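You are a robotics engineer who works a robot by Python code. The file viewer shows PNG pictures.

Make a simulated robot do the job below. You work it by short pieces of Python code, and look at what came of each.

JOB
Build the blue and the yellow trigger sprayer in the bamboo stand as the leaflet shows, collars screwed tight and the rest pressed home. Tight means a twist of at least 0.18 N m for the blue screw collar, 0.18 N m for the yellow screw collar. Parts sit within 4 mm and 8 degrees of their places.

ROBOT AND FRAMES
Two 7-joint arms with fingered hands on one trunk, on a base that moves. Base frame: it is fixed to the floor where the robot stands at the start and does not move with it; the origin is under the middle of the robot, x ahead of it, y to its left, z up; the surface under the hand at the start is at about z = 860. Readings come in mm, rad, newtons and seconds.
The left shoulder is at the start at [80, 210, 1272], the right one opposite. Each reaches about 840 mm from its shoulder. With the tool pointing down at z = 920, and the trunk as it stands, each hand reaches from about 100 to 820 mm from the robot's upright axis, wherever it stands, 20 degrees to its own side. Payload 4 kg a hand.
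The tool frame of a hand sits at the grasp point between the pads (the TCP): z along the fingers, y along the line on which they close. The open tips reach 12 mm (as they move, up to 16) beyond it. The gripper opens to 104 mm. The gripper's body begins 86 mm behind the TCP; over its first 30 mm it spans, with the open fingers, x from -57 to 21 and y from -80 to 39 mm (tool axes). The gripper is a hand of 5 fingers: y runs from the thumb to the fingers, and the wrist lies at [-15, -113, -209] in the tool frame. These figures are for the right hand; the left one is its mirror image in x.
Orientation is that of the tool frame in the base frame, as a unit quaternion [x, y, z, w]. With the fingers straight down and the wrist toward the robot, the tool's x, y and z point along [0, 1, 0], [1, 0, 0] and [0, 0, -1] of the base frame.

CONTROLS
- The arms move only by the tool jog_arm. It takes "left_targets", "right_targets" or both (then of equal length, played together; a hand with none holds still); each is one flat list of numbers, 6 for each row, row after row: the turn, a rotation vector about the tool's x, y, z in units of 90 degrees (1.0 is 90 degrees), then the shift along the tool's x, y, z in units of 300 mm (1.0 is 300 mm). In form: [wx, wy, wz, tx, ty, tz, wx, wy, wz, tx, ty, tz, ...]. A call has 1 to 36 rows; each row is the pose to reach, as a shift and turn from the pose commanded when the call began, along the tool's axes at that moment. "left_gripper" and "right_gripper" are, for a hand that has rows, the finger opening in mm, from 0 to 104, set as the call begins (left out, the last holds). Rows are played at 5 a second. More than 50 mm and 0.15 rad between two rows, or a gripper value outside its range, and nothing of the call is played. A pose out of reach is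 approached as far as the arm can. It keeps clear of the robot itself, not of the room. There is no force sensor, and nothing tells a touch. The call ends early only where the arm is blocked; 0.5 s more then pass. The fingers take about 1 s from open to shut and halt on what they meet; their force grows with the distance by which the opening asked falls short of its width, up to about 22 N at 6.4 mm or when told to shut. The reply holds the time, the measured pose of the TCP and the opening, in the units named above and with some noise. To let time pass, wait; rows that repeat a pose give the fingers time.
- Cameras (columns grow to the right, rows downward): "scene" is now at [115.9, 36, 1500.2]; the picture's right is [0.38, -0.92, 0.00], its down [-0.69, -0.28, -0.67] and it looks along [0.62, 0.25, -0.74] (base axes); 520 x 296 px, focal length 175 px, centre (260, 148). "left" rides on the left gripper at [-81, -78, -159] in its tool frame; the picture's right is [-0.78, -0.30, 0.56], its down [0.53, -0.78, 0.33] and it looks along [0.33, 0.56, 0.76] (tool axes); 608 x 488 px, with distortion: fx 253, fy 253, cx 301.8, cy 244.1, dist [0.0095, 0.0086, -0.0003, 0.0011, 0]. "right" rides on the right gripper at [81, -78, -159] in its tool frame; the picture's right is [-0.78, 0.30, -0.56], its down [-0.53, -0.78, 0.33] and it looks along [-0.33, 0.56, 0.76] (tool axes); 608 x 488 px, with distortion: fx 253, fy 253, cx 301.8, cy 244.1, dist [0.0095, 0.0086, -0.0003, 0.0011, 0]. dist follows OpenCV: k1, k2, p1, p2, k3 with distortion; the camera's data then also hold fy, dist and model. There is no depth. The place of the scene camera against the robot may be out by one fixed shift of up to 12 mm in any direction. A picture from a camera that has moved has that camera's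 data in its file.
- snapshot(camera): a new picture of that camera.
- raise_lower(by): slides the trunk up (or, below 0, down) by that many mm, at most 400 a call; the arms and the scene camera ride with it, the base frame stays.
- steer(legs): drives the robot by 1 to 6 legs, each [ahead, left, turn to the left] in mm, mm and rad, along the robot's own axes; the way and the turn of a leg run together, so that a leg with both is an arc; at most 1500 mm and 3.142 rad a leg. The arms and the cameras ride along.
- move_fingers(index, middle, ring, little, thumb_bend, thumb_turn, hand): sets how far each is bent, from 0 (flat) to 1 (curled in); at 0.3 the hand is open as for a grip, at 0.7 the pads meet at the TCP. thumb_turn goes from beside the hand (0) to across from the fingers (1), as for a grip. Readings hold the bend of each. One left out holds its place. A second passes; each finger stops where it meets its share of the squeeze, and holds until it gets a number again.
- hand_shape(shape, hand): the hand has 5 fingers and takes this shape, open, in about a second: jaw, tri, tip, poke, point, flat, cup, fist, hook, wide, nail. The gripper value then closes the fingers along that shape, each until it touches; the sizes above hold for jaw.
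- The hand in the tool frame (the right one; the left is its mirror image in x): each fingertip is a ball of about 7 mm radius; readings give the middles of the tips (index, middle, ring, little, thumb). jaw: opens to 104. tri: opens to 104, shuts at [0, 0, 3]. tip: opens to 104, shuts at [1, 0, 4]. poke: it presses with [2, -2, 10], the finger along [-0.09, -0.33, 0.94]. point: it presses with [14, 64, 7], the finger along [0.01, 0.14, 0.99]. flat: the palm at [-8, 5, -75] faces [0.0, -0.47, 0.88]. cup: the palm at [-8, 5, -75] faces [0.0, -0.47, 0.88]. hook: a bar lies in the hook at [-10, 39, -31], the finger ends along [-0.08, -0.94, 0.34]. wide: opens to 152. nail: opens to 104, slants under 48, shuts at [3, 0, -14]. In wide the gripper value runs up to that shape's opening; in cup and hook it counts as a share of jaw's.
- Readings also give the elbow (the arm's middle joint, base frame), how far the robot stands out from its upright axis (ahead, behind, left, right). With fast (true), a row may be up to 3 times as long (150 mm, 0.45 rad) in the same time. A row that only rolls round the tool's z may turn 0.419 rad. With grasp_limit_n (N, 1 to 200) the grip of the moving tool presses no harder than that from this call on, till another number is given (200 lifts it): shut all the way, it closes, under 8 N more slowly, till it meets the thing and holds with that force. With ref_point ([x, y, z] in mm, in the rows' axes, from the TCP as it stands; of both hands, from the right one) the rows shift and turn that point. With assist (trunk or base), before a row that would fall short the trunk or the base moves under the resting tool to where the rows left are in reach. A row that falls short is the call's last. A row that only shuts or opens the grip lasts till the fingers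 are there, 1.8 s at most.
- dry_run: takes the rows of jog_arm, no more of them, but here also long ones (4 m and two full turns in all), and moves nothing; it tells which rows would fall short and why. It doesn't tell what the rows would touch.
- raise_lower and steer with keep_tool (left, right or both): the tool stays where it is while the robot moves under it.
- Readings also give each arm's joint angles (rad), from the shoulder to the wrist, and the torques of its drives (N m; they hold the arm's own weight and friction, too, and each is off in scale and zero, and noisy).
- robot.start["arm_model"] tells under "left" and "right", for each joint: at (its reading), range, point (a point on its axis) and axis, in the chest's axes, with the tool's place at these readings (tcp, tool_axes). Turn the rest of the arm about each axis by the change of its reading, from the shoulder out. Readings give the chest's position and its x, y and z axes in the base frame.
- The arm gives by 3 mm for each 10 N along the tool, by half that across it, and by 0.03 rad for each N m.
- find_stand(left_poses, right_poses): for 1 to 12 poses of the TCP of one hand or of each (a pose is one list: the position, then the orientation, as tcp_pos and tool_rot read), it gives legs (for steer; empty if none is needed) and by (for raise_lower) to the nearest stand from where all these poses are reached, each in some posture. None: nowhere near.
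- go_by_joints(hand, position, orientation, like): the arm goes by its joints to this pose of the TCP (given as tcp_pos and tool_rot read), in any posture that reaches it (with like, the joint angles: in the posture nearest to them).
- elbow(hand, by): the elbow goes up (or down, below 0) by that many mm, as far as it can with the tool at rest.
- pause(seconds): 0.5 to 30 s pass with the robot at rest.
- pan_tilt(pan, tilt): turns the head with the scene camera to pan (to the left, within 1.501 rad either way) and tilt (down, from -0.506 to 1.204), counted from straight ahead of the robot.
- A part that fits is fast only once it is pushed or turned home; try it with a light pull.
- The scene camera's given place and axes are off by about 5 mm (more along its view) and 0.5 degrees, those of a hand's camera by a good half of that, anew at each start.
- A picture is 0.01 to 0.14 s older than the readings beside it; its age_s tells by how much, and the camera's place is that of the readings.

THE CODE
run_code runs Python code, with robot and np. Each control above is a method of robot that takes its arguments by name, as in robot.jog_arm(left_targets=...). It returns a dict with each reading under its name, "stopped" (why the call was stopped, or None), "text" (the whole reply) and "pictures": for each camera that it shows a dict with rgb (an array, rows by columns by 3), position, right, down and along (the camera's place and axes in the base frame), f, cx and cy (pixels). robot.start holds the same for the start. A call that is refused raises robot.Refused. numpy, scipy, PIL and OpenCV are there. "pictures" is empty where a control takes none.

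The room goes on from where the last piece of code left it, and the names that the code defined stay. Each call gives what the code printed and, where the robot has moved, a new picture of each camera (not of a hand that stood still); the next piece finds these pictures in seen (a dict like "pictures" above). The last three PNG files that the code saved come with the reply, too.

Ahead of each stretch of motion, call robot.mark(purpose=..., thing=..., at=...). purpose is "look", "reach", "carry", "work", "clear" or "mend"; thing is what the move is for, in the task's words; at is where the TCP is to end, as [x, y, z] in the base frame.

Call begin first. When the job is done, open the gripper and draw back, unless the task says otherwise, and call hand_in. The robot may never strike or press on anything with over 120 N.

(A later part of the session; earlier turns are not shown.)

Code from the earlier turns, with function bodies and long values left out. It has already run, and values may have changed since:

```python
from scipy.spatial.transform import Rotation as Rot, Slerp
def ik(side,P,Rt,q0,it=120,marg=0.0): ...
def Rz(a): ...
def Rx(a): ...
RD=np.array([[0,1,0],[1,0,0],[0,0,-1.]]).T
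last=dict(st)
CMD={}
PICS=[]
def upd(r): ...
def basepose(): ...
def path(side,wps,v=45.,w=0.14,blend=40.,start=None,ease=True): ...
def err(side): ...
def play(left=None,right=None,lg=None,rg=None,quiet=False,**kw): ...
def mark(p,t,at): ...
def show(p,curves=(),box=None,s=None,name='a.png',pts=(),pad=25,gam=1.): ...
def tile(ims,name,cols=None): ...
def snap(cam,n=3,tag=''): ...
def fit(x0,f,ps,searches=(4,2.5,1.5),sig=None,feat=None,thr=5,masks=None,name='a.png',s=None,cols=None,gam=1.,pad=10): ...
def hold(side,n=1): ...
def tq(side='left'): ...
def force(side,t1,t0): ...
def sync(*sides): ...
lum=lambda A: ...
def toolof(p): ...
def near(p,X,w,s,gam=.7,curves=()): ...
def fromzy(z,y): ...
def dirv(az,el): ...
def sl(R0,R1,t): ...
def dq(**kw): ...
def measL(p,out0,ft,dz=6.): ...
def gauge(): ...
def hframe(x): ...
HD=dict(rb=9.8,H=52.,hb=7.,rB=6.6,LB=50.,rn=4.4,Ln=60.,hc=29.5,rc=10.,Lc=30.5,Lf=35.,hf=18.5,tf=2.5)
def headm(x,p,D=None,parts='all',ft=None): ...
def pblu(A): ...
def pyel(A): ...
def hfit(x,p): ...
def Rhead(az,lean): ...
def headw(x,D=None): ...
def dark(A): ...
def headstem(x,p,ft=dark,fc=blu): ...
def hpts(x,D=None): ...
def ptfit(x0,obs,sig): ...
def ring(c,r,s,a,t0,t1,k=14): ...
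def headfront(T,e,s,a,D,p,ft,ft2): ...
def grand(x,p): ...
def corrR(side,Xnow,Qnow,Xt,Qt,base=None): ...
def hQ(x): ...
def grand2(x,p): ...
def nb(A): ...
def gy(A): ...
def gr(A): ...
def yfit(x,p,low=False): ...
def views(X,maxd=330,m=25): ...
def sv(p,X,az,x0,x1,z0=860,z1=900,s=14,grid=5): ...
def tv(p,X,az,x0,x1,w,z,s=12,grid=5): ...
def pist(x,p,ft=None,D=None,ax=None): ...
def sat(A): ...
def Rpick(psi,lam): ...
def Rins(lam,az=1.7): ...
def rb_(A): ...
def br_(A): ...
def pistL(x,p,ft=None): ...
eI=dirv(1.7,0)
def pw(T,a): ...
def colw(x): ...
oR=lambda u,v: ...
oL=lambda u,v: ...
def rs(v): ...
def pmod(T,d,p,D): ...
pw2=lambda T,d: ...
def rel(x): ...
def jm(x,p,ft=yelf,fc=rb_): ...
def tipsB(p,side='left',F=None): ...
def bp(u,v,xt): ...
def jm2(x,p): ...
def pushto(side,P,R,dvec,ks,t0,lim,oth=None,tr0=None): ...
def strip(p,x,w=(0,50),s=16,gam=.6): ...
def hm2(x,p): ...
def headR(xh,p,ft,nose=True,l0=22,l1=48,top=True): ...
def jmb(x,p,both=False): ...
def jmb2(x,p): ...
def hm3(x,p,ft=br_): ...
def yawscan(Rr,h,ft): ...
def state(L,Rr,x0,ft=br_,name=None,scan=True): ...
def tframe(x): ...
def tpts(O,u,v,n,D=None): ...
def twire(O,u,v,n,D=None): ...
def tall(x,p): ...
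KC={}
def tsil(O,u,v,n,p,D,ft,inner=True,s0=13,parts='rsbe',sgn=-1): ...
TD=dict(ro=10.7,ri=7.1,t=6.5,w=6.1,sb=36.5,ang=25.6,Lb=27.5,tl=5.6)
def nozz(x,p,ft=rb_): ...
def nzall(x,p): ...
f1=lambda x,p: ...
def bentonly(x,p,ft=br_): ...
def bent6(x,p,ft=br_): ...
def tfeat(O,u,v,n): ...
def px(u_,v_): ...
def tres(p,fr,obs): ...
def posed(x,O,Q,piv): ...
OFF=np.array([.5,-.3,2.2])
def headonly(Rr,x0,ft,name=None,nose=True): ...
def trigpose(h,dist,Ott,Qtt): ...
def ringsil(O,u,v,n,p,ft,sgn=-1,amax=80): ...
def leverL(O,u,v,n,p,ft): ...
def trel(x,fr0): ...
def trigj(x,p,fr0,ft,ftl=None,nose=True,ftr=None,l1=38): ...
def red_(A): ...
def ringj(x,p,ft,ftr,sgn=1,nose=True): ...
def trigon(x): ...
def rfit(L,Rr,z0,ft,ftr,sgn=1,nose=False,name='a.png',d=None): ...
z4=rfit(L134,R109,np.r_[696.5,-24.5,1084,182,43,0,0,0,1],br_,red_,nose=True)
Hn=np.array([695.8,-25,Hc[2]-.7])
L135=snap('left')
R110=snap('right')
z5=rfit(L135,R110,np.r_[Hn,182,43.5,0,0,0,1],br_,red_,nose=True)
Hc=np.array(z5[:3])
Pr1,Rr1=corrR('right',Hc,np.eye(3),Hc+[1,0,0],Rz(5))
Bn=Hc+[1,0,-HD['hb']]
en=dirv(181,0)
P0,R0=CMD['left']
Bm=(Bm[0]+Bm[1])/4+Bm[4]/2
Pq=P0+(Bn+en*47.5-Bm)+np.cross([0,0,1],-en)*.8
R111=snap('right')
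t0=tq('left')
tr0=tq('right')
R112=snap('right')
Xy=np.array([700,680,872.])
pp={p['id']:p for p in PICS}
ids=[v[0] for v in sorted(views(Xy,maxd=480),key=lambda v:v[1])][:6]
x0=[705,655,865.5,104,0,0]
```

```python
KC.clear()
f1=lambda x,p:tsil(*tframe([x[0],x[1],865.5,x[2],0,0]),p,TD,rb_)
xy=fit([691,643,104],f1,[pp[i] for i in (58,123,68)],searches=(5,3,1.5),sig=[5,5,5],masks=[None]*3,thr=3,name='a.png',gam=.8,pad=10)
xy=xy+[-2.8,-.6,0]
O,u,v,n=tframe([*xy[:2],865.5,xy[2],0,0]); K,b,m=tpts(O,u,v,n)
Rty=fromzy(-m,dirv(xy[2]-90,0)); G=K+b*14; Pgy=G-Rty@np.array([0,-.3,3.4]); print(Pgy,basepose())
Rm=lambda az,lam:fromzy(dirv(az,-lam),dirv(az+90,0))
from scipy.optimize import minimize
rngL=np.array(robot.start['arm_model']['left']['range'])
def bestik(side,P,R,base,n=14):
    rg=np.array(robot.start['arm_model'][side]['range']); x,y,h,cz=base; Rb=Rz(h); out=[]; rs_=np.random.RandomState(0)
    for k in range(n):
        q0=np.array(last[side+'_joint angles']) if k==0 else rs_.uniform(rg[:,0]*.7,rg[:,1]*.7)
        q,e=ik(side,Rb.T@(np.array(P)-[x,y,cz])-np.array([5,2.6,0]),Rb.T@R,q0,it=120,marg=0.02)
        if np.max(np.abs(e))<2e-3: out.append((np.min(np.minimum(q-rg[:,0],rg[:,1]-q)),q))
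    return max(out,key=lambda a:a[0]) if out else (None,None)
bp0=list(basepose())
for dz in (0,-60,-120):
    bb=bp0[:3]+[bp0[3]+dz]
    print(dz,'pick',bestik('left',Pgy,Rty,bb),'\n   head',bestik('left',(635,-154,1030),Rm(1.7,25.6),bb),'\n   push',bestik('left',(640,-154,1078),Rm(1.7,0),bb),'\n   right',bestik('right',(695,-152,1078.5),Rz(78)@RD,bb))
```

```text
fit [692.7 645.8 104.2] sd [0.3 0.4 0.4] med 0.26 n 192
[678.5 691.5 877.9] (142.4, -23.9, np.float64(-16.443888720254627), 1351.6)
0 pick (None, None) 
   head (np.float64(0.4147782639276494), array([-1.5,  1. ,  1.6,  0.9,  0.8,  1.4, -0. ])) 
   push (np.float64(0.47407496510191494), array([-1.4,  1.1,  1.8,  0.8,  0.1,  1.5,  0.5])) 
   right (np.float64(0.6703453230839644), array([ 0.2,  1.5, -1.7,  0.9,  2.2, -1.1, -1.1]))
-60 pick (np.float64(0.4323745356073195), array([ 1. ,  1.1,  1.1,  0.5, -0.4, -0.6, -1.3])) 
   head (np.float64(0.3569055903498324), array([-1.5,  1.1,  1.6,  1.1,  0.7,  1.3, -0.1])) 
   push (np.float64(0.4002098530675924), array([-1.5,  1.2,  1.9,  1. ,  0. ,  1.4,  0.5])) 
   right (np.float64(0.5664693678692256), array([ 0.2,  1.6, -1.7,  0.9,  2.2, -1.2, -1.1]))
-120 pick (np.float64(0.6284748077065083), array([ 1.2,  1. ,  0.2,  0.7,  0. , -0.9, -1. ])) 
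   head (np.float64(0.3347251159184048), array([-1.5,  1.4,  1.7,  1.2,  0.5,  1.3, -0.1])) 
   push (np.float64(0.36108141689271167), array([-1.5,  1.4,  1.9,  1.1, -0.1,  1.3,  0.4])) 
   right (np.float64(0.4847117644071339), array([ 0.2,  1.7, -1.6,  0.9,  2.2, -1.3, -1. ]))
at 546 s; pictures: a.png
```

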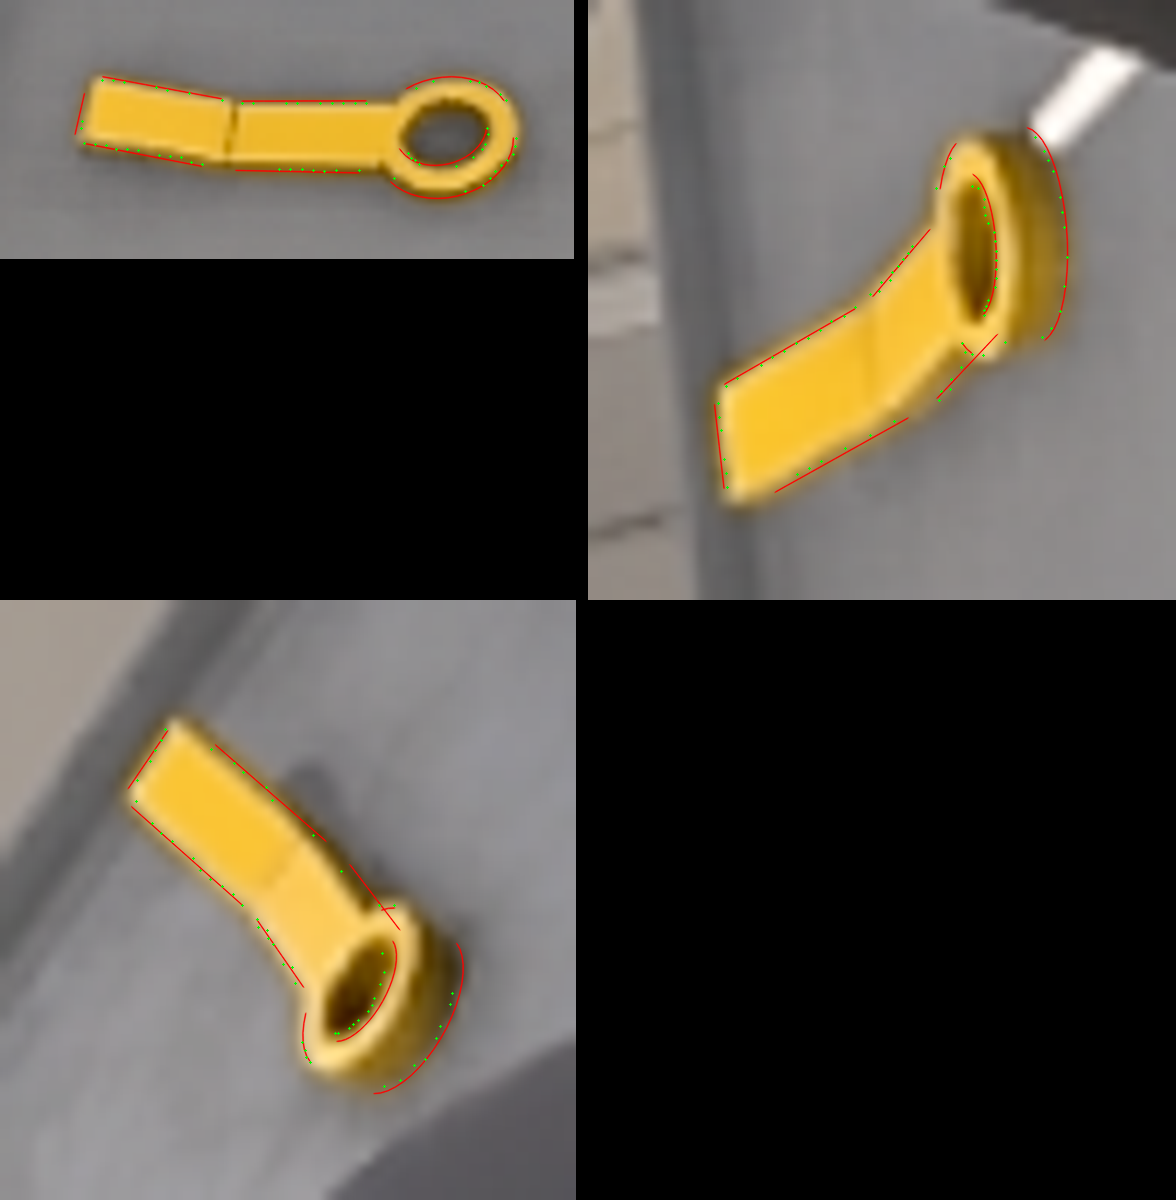

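```python
Xs=np.array([770,700,880.]); vs=sorted(views(Xs,maxd=620),key=lambda v:v[1]); print(vs)
Xs2=np.array([472,439,880.]); vs2=sorted(views(Xs2,maxd=520),key=lambda v:v[1]); print(vs2)
```

```text
[(79, 356, -137, 30), (68, 421, -77, 21), (69, 421, -77, 21), (58, 422, -146, 50), (66, 433, -77, 24), (70, 442, -77, 27), (247, 453, -86, 33), (40, 487, -140, 36), (39, 510, -140, 40)]
[(235, 154, 101, 75), (236, 154, 101, 75), (233, 185, 104, 78), (216, 200, 103, 47), (217, 200, 103, 47), (237, 204, 99, 79), (214, 227, 103, 53), (218, 239, 102, 55), (30, 268, -78, 42), (31, 268, -78, 42), (40, 291, 109, 87), (28, 296, -79, 48), (39, 329, 102, 87), (2, 507, -133, 64), (92, 510, -92, 20), (94, 510, -92, 20), (95, 510, -93, 20), (8, 519, -91, 61)]
at 546 s; pictures: none, as the robot has not moved
```

```python
tile([near(pp[i],Xs,48,5) for i in (79,68,58,70,40,247)],'a.png',3)
tile([near(pp[i],Xs2,85,3) for i in (235,216,30,40,237,218)],'b.png',3)
tile([tv(pp[58],Xs,0,-60,60,60,890,s=5,grid=10),tv(pp[40],Xs2,0,-60,60,60,890,s=5,grid=10)],'c.png')
```

```text
at 546 s; pictures: a.png, b.png, c.png
```

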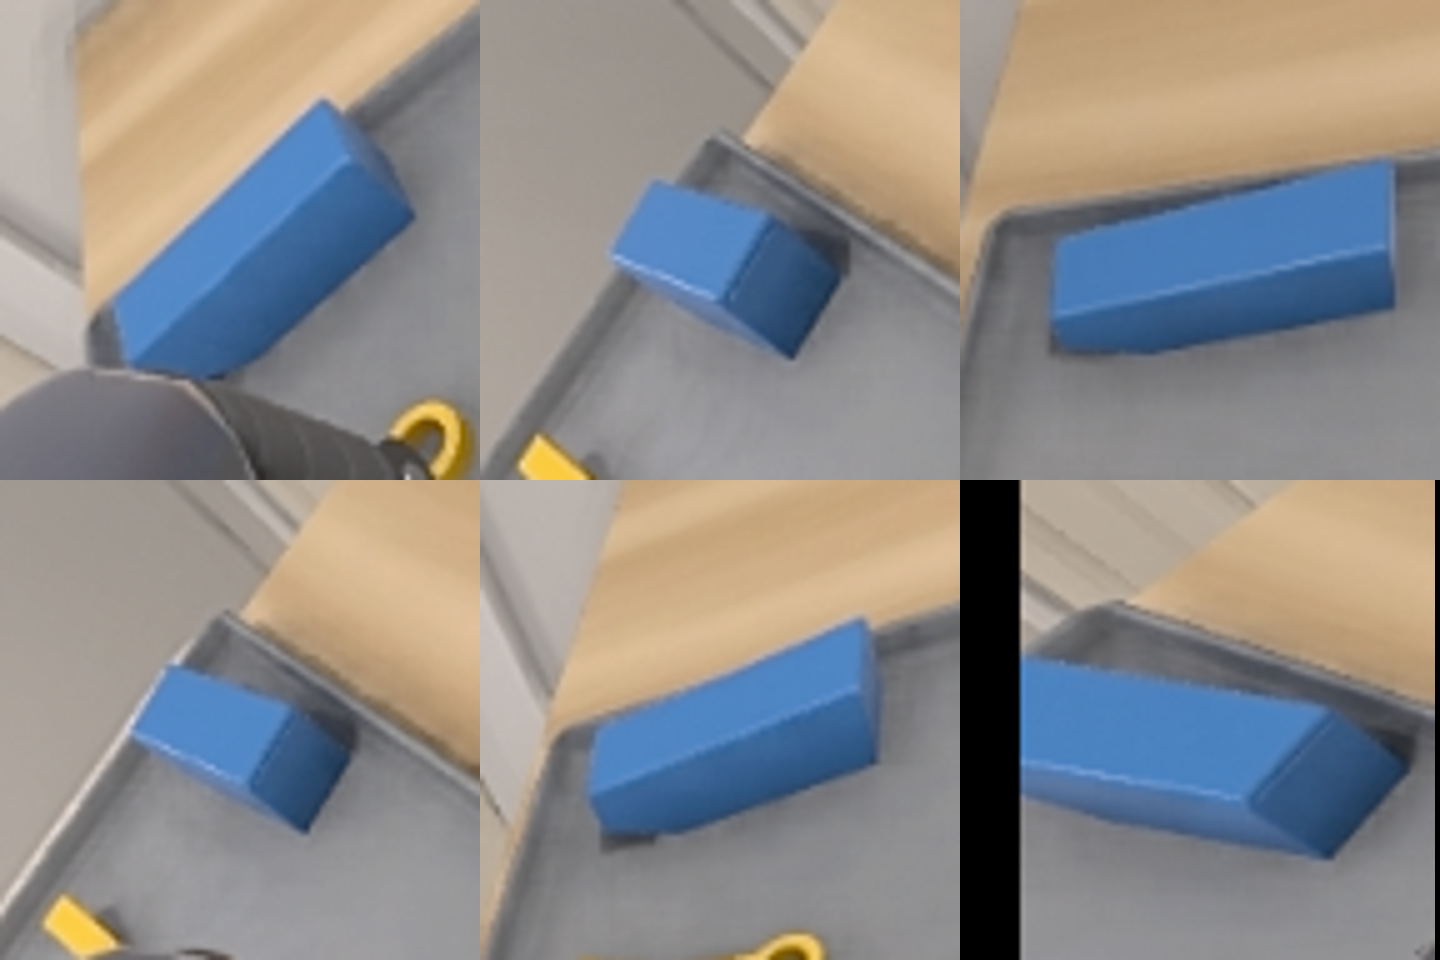

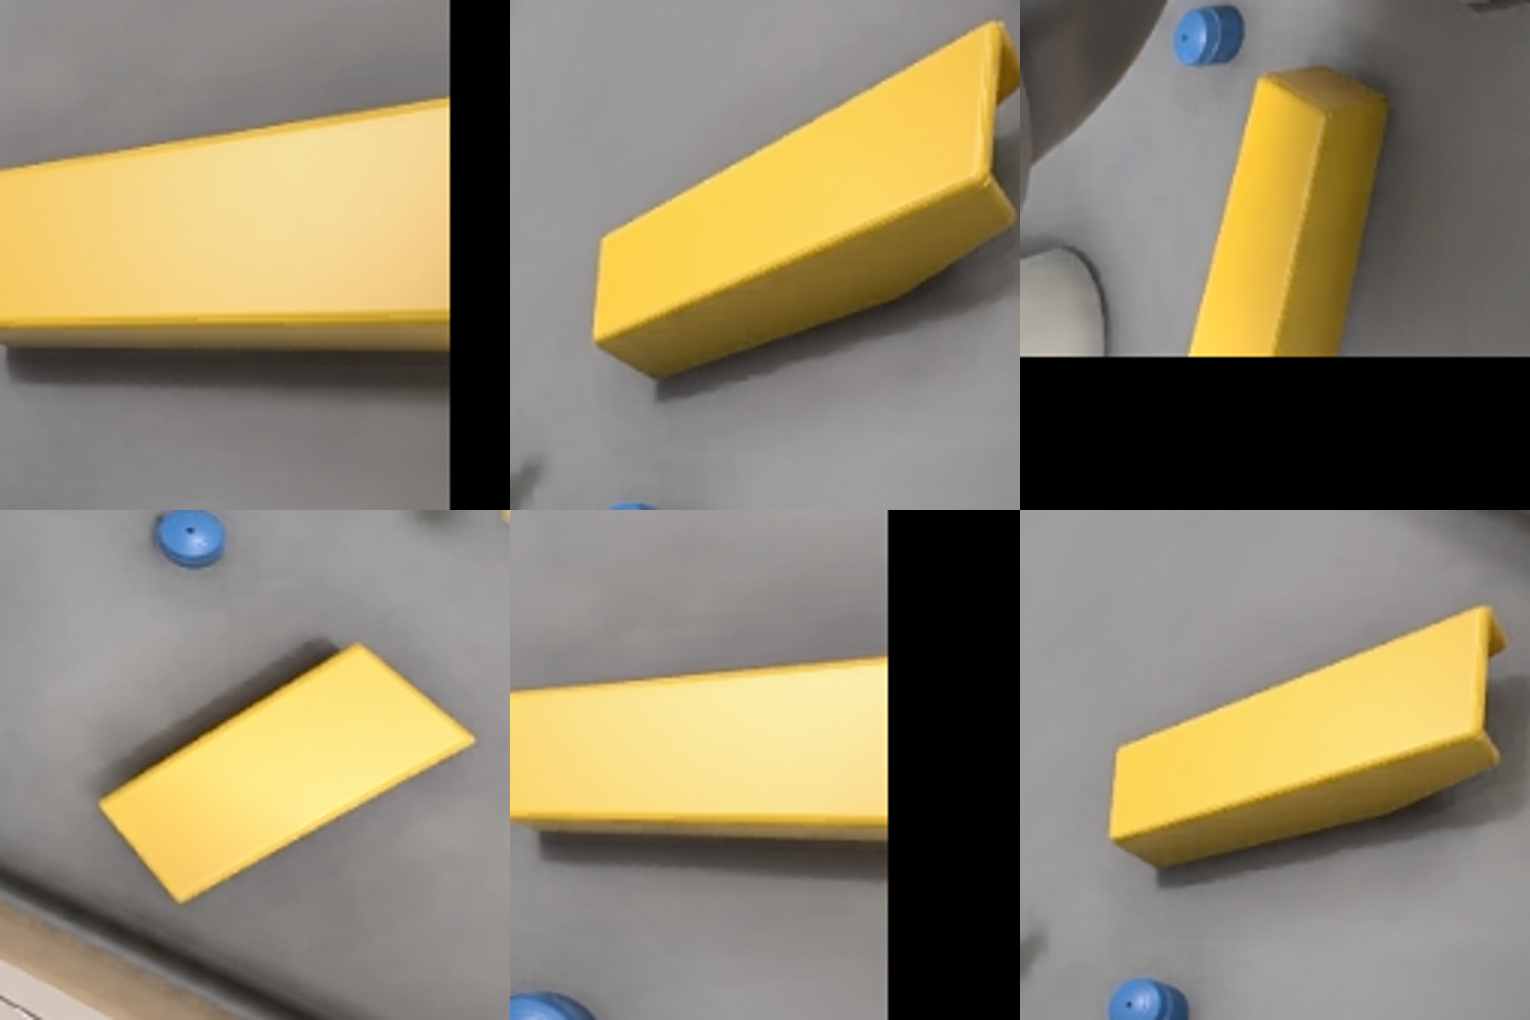

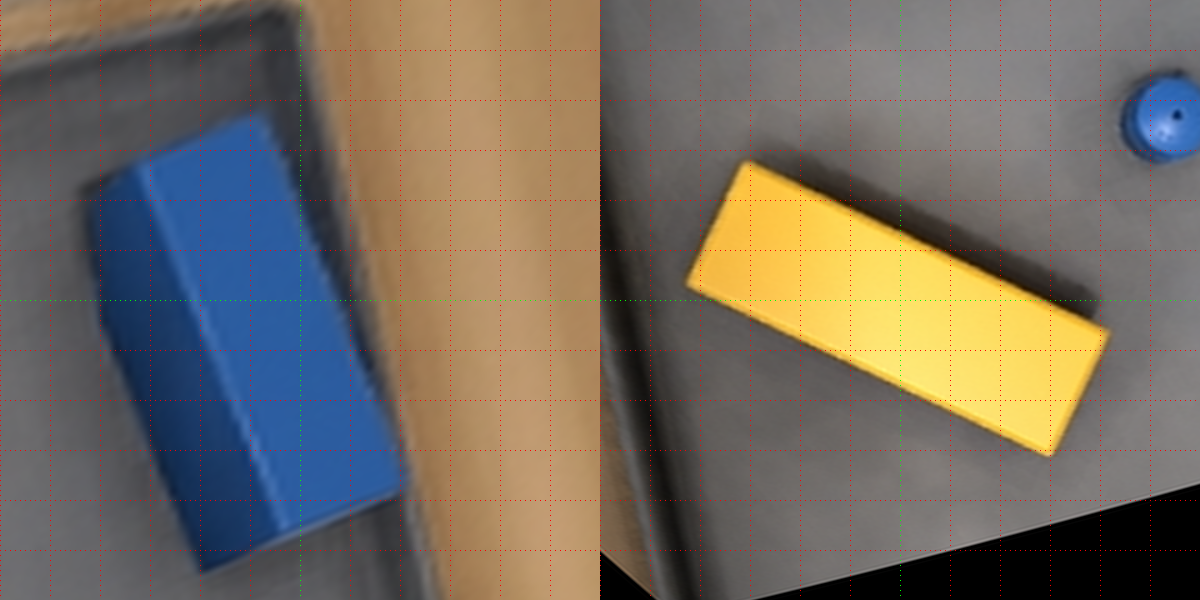

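```python
P0,R0=CMD['left']; PR0,RR0=CMD['right']
mark('clear','blue trigger',P0+en*50)
Pl1=P0+[0,1.5,0]
r=play(left=[(Pl1,R0),(Pl1,R0)]+[(Pl1+en*k,R0) for k in (6,20,40,55)],lg=36,quiet=True)
R113=snap('right'); hq=headonly(R113,np.r_[694,-24,1084.3,178,0,0],br_,nose=True)
mark('reach','yellow trigger',Pgy)
pl=path('left',[((560,110,1090),sl(R0,Rty,.3)),((590,400,1085),sl(R0,Rty,.85)),((625,560,1070),Rty)])
Hy=np.array([697,-150,1084.5]); Rg=Rz(186-90-16)@RD
pr=hold('right',2)+path('right',[(PR0+[0,0,35],None,15),(Hy+[0,0,32],Rg,25),(Hy+[0,0,14],Rg,12)],blend=15)
n_=max(len(pl),len(pr)); pl+=[pl[-1]]*(n_-len(pl)); pr+=[pr[-1]]*(n_-len(pr))
t=dq(left=pl,right=pr); print(n_,t); assert t=='every row is in reach'
r=play(left=pl,right=pr,rg=42)
r=upd(robot.raise_lower(by=-90,keep_tool='right')); print(r['text'][:300]); 
print(basepose(),last['left_tcp_pos'],last['right_tcp_pos'])
```

```text
fit [695.5 -23.4 194. ] sd [0.5 0.4 0.6] med 0.11 n 22
17 every row is in reach
left at [ 623.8  562.  1069.9] err [-1.2  2.  -0.1] [-0.1 -0.1 -0.1] open 34.6
right at [ 697.9 -147.9 1098.6] err [0.9 2.1 0.1] [-0.1 -0.1 -0.1] open 40.8
t: 554.5
left_tcp_pos: [625.7, 561.2, 979.7]
left_tool_rot: [0.599, 0.77, 0.138, -0.174]
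left_opening: 34.6
left_shape: tri
left_bend: [0.56, 0.56, 0.95, 0.96, 0.57, 1.0]
left_fingertips: [[-9.4, 25.4, 3.4], [7.2, 25.1, 4.1], [24.8, -6.8, -56.4], [36.5, -8.1, -61.1], [-0.7, -25.7, 2.8]]
left_joint a
(142.4, -23.9, np.float64(-16.443888720254627), 1264.1) [625.7, 561.2, 979.7] [695.9, -149.7, 1098.6]
at 554 s; pictures: scene, right, left
```

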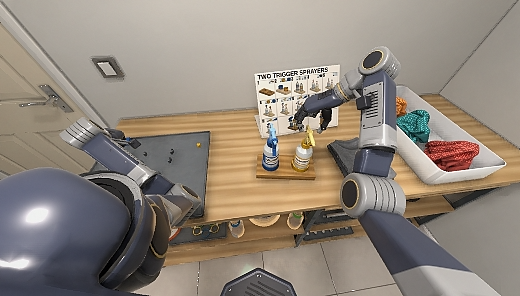

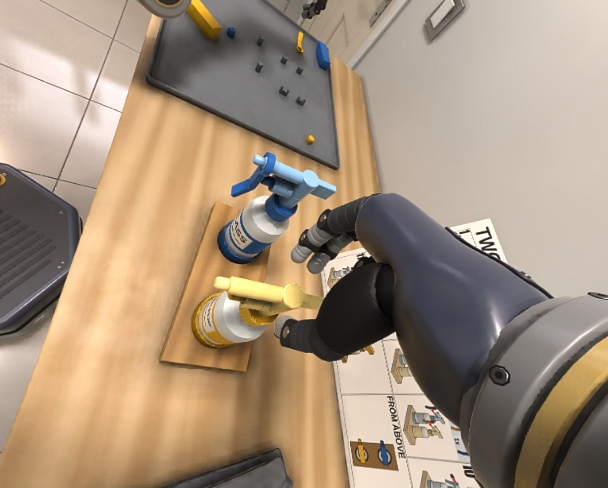

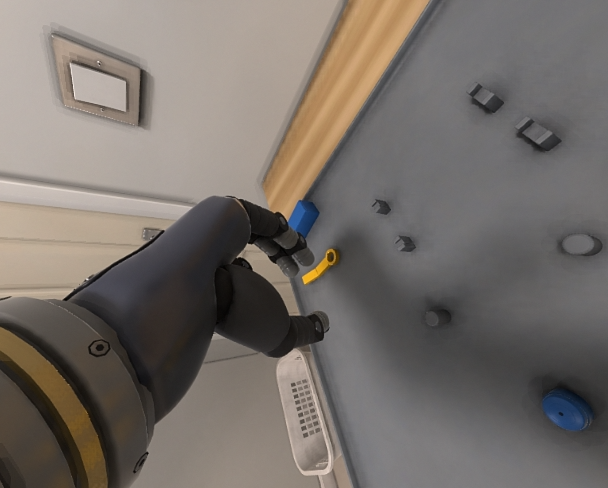

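```python
CMD['left']=(CMD['left'][0]-[0,0,90],CMD['left'][1]); print(err('left'),err('right'))
sync('left','right'); print(CMD['left'][0],CMD['right'][0])
print(last['left_elbow'],last['right_elbow'],last['left_joint angles'])
L138=snap('left'); R114=snap('right'); KC.clear()
xy2=fit(xy,f1,[L138],searches=(5,3,1.5),sig=[5,5,3],masks=[None],thr=3,name='a.png',gam=.8,pad=15)
hy5=headonly(R114,np.r_[697,-150,1084.4,186,0,0],lum,'b.png')
hb5=headonly(R114,np.r_[694,-25,1084.3,178,0,0],br_,'c.png')
```

```text
(array([ 0.7,  1.2, -0.3]), array([ 0.1, -0.2, -0. ])) (array([-1.1,  0.3,  0.1]), array([-0.1,  0. , -0.1]))
[625.7 561.2 979.7] [ 695.9 -149.7 1098.6]
[434.1, 222.5, 1018.6] [435.0, -238.6, 1149.6] [0.775, 0.658, 0.578, 1.529, -0.119, -1.344, -1.018]
fit [691.8 644.6 103.3] sd [0.3 0.4 0.6] med 0.19 n 82
fit [ 700.1 -151.6  187.9] sd [0.3 0.3 0.5] med 0.14 n 54
fit [695.3 -27.2 190.9] sd [0.3 0.3 0.6] med 0.15 n 42
at 554 s; pictures: a.png, b.png, c.png
```

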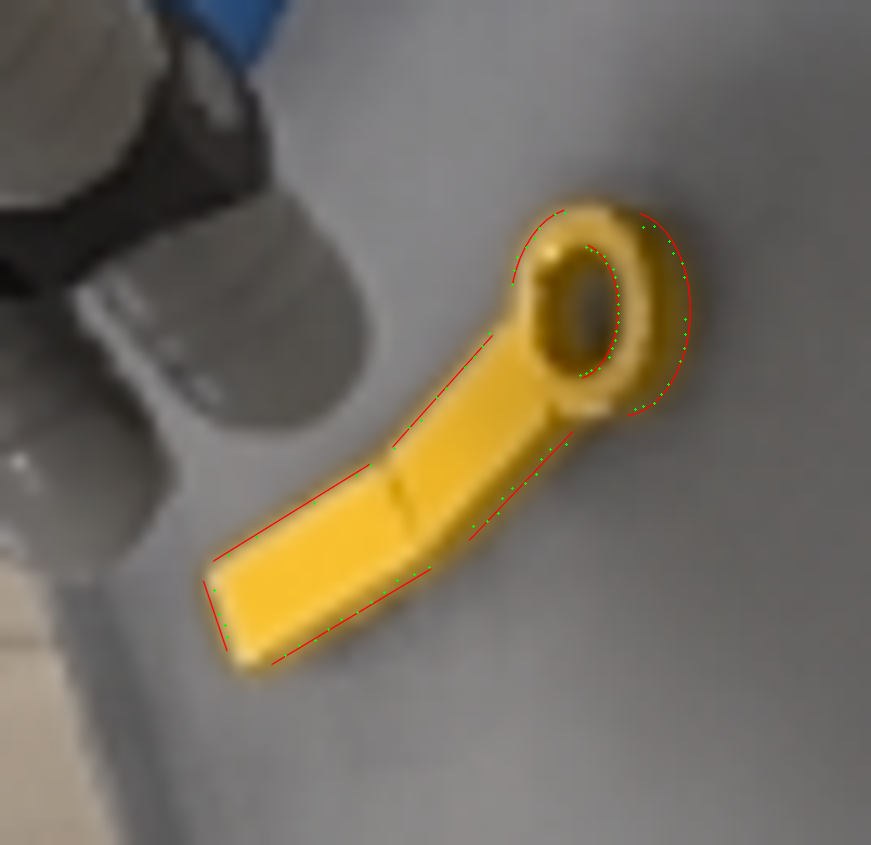

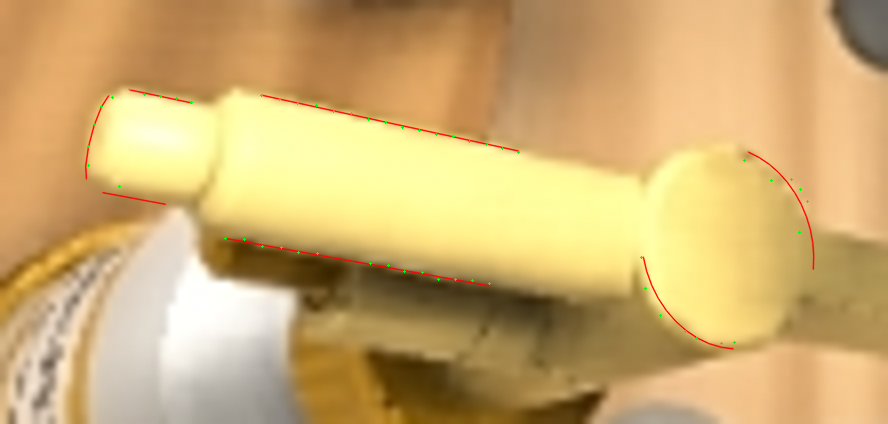

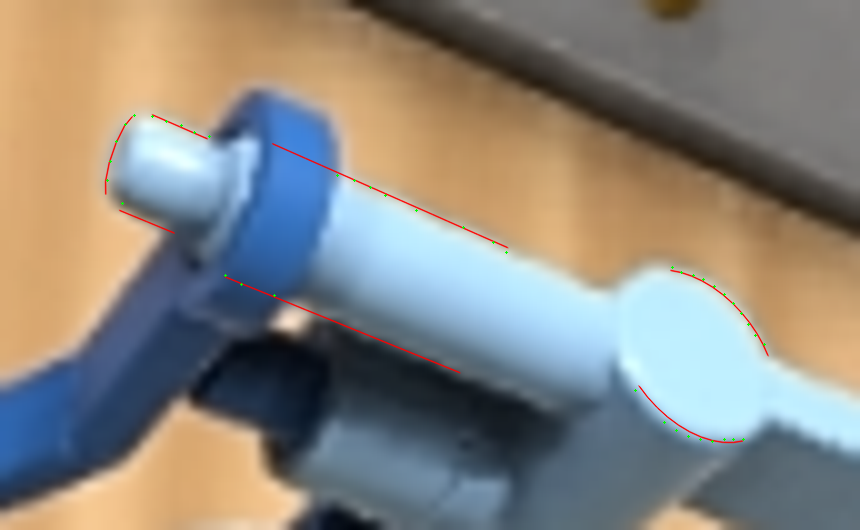

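```python
O,u,v,n=tframe([*xy2[:2],865.5,103.8,0,0]); K,b,m=tpts(O,u,v,n)
Rty=fromzy(-m,dirv(103.8-90,0))@Rx(-3); G=K+b*14.3+m*.5; Pgy=G-Rty@np.array([0,-.3,3.4])
Rg=Rz(hy5[3]-90-17)@RD; Pg0=np.r_[hy5[:2]+OFF[:2]-[.6,0],1078.5]-Rg@np.array([.3,-1,0])
pl=path('left',[(Pgy+[-6,-8,45],Rty,35),(Pgy+[0,0,14],Rty,14)],blend=20)
pr=path('right',[(Pg0+[0,0,10],Rg,6),(Pg0,Rg,5)],blend=5)
n_=max(len(pl),len(pr)); pl+=[pl[-1]]*(n_-len(pl)); pr+=[pr[-1]]*(n_-len(pr))
t=dq(left=pl+[(Pgy,Rty)],right=pr+[pr[-1]]); print(n_,t); assert t=='every row is in reach'
r=play(left=pl,right=pr,lg=21,rg=36)
L139=snap('left'); KC.clear()
f2=lambda x,p:tsil(*tframe([x[0],x[1],865.5,x[2],0,0]),p,TD,rb_,parts='rs')
xy3=fit(xy2,f2,[L139],searches=(3,2,1.5),sig=[5,5,3],masks=[None],thr=3,name='a.png',gam=.8,pad=35)
O,u,v,n=tframe([*xy3[:2],865.5,xy3[2],0,0]); K,b,m=tpts(O,u,v,n)
print(((tipsB(L139)-[0,0,14]-K)@np.c_[b,v,m])[[0,1,4]],last['left_elbow'],last['right_elbow'])
```

```text
8 every row is in reach
left at [679.5 692.  891.4] err [-1.   1.1 -1.1] [0.  0.3 0.2] open 20.9
right at [ 701.6 -151.  1078.3] err [ 1.2 -0.1 -0.2] [-0.1  0.1 -0.2] open 34.7
fit [690.8 643.8 103.8] sd [0.1 0.2 0.5] med 0.12 n 61
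[[  5.2 -18.3   0.1]
 [ 22.9 -18.9   0.2]
 [ 14.6  18.3  -0.8]] [450.9, 315.0, 1077.6] [431.8, -240.4, 1141.1]
at 556 s; pictures: scene, right, left, a.png
```

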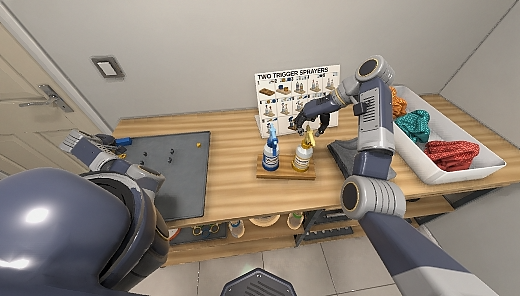

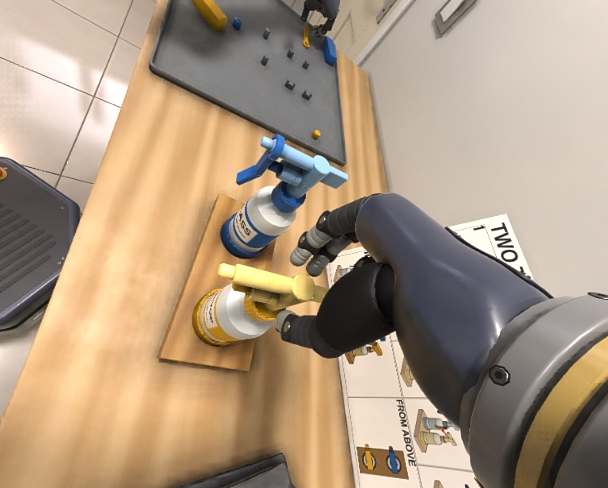

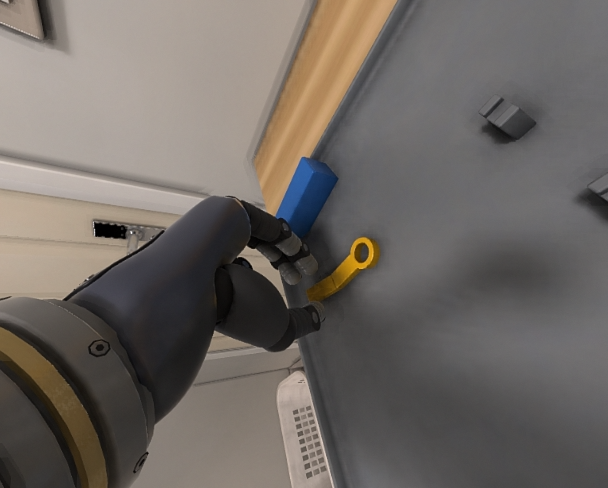

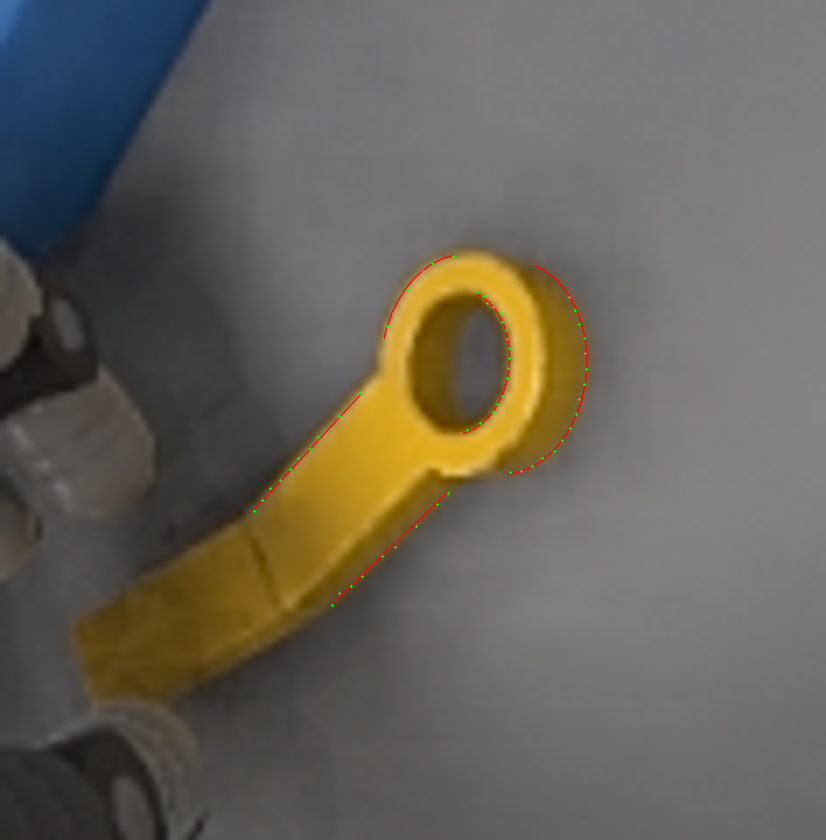

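```python
P0,R0=CMD['left']; Pg2=P0-[0,0,14]+b*1.3+m*.3
r=play(left=[(Pg2+[0,0,z],R0) for z in (9,4,1,0)],right=hold('right',1),rg=0)
L140=snap('left'); KC.clear()
xy4=fit(xy3,f2,[L140],searches=(3,2,1.5),sig=[5,5,3],masks=[None],thr=3,name=None)
O,u,v,n=tframe([*xy4[:2],865.5,xy4[2],0,0]); K,b,m=tpts(O,u,v,n)
Fk=((tipsB(L140)-K)@np.c_[b,v,m])[[0,1,4]]; print(Fk, last['right_fingertips'])
assert abs(Fk[:,2]).max()<2.6 and 21<Fk[1,0]<26.2
r=play(left=[(Pg2,R0)],lg=0,grasp_limit_n=7); print(last['left_fingertips'])
L141=snap('left')
mark('carry','yellow trigger',(630,-154,1028))
r=play(left=[(Pg2+[0,0,z],R0) for z in (3,10,20,30)]); print(last['left_fingertips'])
L142=snap('left'); R115=snap('right')
P6,R6=toolof(L141); P7,R7=toolof(L142); Q0=np.c_[u,v,n]; Ot=R6.T@(O-P6); Qt=R6.T@Q0
fr=(P7+R7@Ot,*(R7@Qt).T)
tile([show(L141,twire(O,u,v,n),s=7,name=None,gam=.7),show(L142,twire(*fr),s=7,name=None,gam=.7)],'a.png')
```

```text
left at [680.  692.5 880.3] err [-0.3  0.6  1. ] [0.1 0.3 0. ] open 21.0
right at [ 701.5 -151.3 1078.1] err [ 1.1 -0.4 -0.4] [-0.1  0.1 -0.2] open 12.7
fit [690.3 644.1 103.7] sd [0.1 0.2 0.7] med 0.16 n 57
[[  7.9 -17.8   1.6]
 [ 24.6 -19.3   2.3]
 [ 16.1  17.8   1.3]] [[8.9, 12.7, 4.6], [-8.6, 13.0, 3.7], [-24.2, -7.6, -57.2], [-35.9, -8.1, -64.1], [0.2, -13.3, 3.3]]
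left at [680.5 692.6 880.4] err [0.2 0.7 1.1] [-0.   0.1  0.1] open 9.9
[[-8.5, 11.4, 4.4], [9.0, 11.3, 4.1], [25.2, -6.8, -60.0], [36.7, -8.0, -65.8], [-0.3, -13.4, 2.8]]
left at [679.1 691.6 909.3] err [-1.2 -0.3  0. ] [0.1 0.4 0.1] open 9.7
[[-9.1, 10.1, 3.8], [9.0, 11.3, 4.1], [25.1, -4.9, -64.8], [36.5, -6.5, -70.2], [-0.3, -13.4, 2.8]]
at 560 s; pictures: scene, right, left, a.png
```

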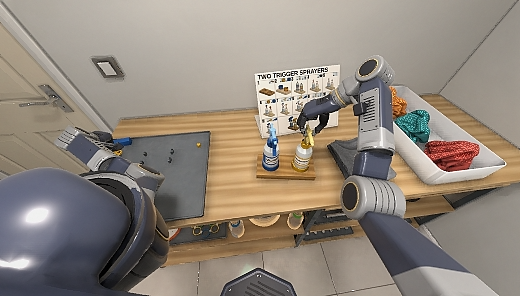

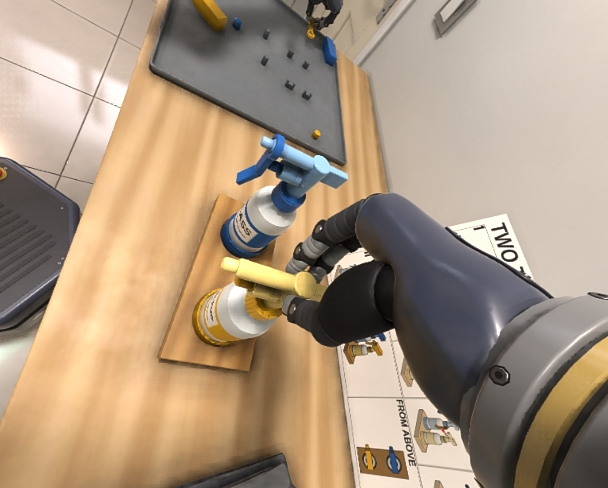

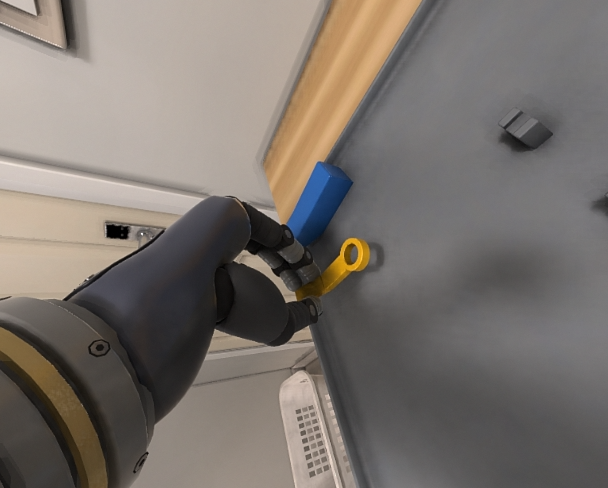

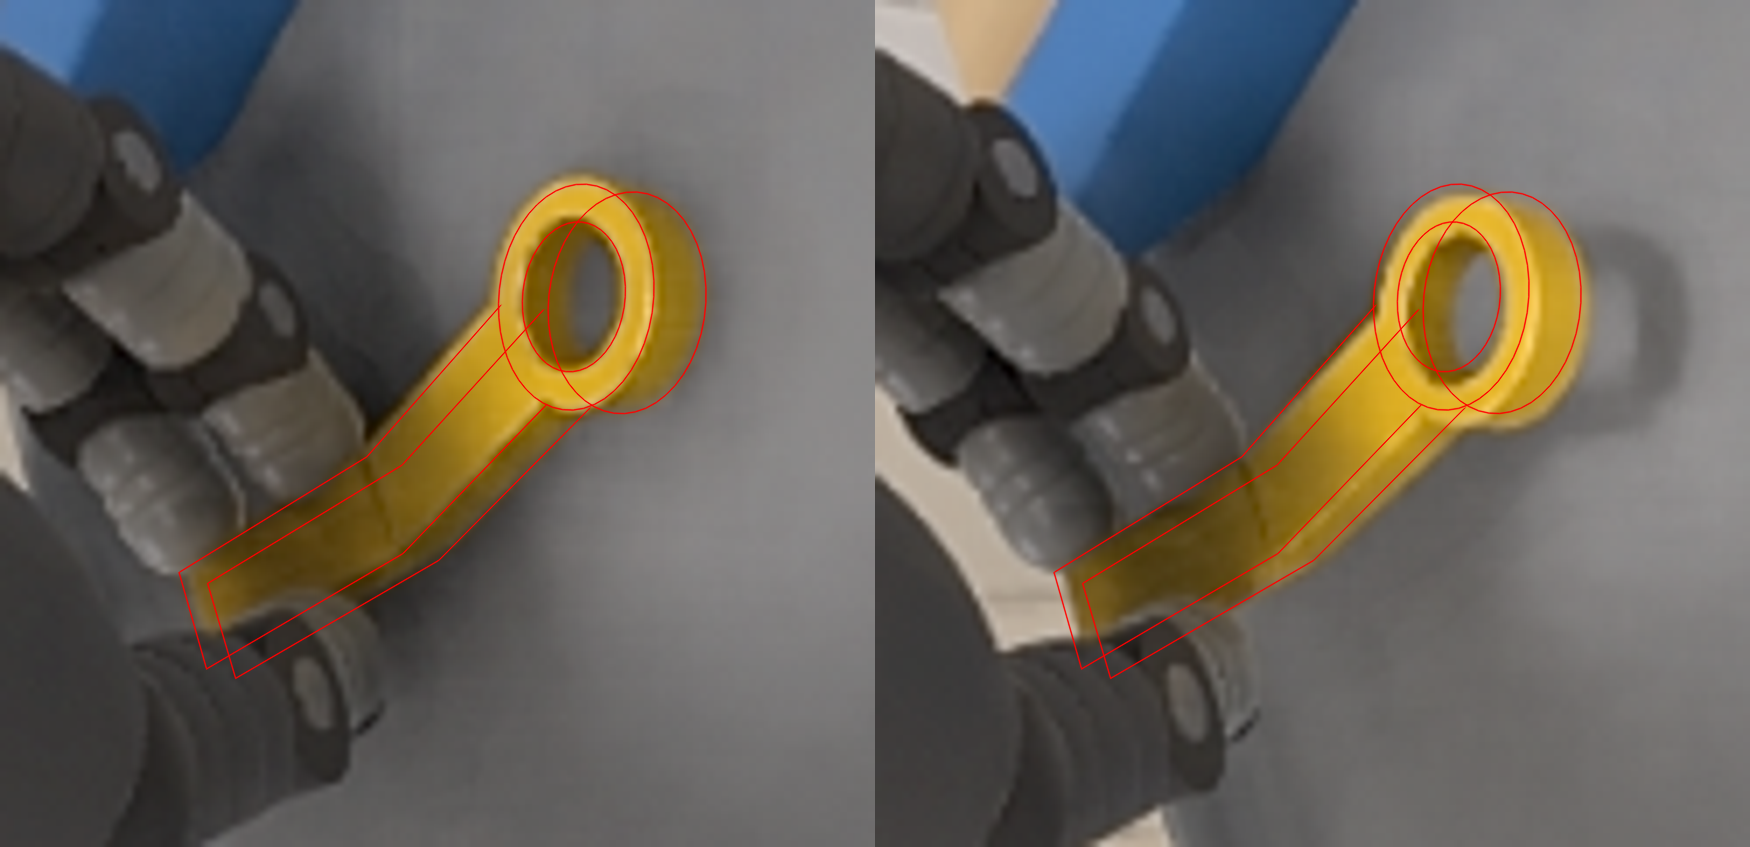

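```python
KC.clear(); Qf=np.c_[fr[1],fr[2],fr[3]]
xg=fit(np.r_[0,1.5,0,0,0,0],lambda x,p:tsil(*posed(x,fr[0],Qf,fr[0]),p,TD,rb_,parts='rse'),[L142],searches=(3,2,1.5),sig=[2,2,1,4,3,3],masks=[None],thr=3,name='a.png',gam=.8,pad=15)
fr7=posed(xg,fr[0],Qf,fr[0]); Ott=R7.T@(fr7[0]-P7); Qtt=R7.T@np.c_[fr7[1],fr7[2],fr7[3]]
hy6=headonly(R115,np.r_[700,-151,1084.4,186,0,0],lum,'b.png')
hn=np.r_[hy6[0]-3,hy6[1],1084.4,181.7,0,0]
Pt,Rf=trigpose(hn,61+16,Ott,Qtt); print(Pt,np.degrees(Rot.from_matrix(Rf@Rm(1.7,25.6).T).as_rotvec()))
R0=CMD['left'][1]
def carry(): return path('left',[((660,600,985),R0,30),((650,300,1030),sl(R0,Rf,.25)),((590,80,1040),sl(R0,Rf,.6)),((570,-70,1032),sl(R0,Rf,.95)),(Pt-eI*28,Rf,30),(Pt,Rf,14)],v=42,w=.12)
pl=carry(); print(len(pl),dq(left=pl))
```

```text
fit [ 0.   1.5 -0.1  0.4  0.9 -2.2] sd [0.7 0.6 0.8 1.3 0.7 0.8] med 0.13 n 64
fit [ 701.1 -150.   184.9] sd [0.3 0.3 0.4] med 0.14 n 60
[ 605.3 -152.2 1029.6] [-1.1  0.9  3. ]
29 left hand would fall short: row 23, 24, 25, 26, 27, 28, 29 (row 23: the arm would meet the other arm; short by 13.0 mm and 0.052 rad; the last pose is in reach with the trunk moved by 100.0 mm; with assist the robot looks for a place from which the rows are in reach)
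at 560 s; pictures: scene, a.png, b.png
```

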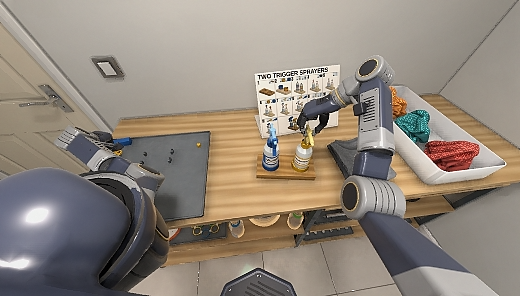

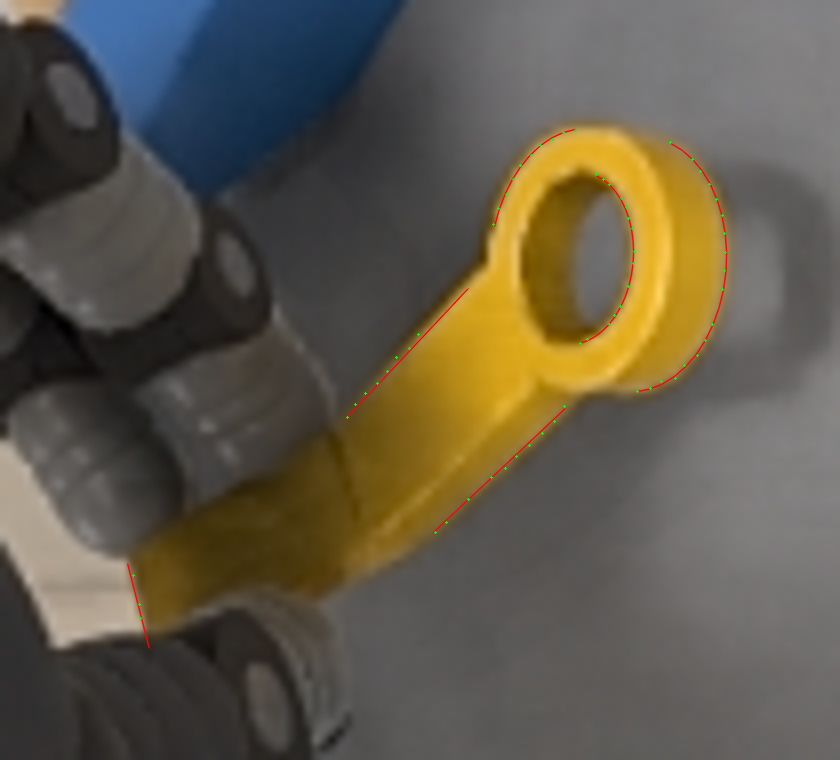

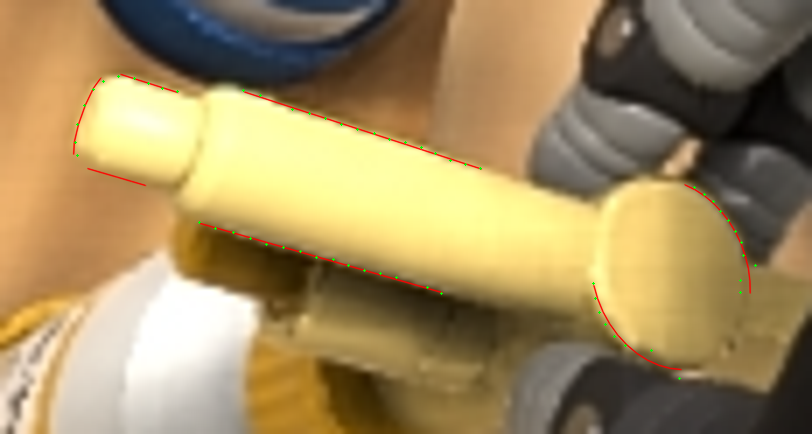

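```python
r=upd(robot.elbow(hand='right',by=140)); print(r['stopped'],last['right_elbow'],err('right'),last['right_fingertips'],last['left_fingertips'],last['right_joint angles'])
pl=carry(); print(len(pl),dq(left=pl))
Rs_=Rm(1.7,2); print(dq(left=pl[::2]+[(Pt+eI*35,Rf),(Pt+eI*15,Rf),(np.array([620,-153,1078.]),Rs_),(np.array([650,-153,1078.]),Rs_)]))
```

```text
None [430.9, -123.3, 1276.4] (array([ 1.2,  0.4, -1.3]), array([0. , 0.1, 0.2])) [[9.3, 12.4, 3.7], [-7.5, 14.0, 2.9], [-24.0, -5.2, -65.4], [-36.4, -6.3, -70.7], [-0.9, -12.9, 3.4]] [[-9.1, 10.1, 3.8], [9.0, 11.3, 4.1], [25.1, -4.9, -64.8], [36.5, -6.5, -70.2], [-0.3, -13.4, 2.8]] [-0.658, 1.62, 1.569, 0.794, -0.97, -1.765, -1.773]
29 every row is in reach
every row is in reach
at 563 s; pictures: scene
```

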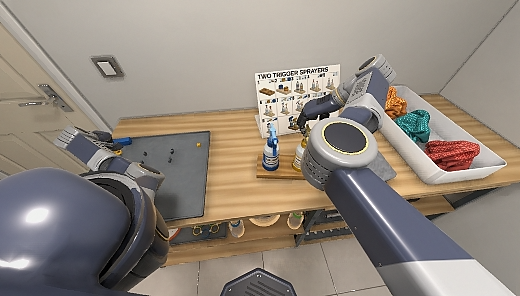

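```python
Pr1,Rr1=corrR('right',hy6[:3],np.eye(3),hn[:3],Rz(-1.5))
pr=path('right',[(Pr1,Rr1)],v=1.,w=.02); pr+=[pr[-1]]*(len(pl)-len(pr))
t=dq(left=pl,right=pr); print(t); assert t=='every row is in reach'
r=play(left=pl,right=pr); print(last['left_fingertips'],last['left_elbow'],last['right_elbow'])
L143=snap('left'); R116=snap('right')
P,R=toolof(L143); fr=(P+R@Ott,*(R@Qtt).T)
tile([near(L143,fr[0]+[25,0,-15],60,6,curves=twire(*fr)+headw(hn)),near(R116,fr[0]+[25,0,-10],60,6,curves=twire(fr[0]+OFF,*fr[1:])+headw(np.r_[hn[:3]+OFF,hn[3:]]))],'a.png')
```

```text
every row is in reach
left at [ 605.4 -151.1 1032.7] err [0.1 1.1 3.1] [-0.   0.2 -0.2] open 9.6
right at [ 698.6 -151.4 1077.3] err [ 1.2 -0.5 -1.2] [0.  0.1 0.1] open 11.8
[[-8.7, 10.7, 4.6], [9.0, 11.3, 4.1], [24.7, -4.9, -64.2], [36.5, -6.5, -70.2], [0.7, -12.9, 3.3]] [256.2, -40.3, 1029.4] [427.1, -115.9, 1277.5]
at 570 s; pictures: scene, left, a.png
```

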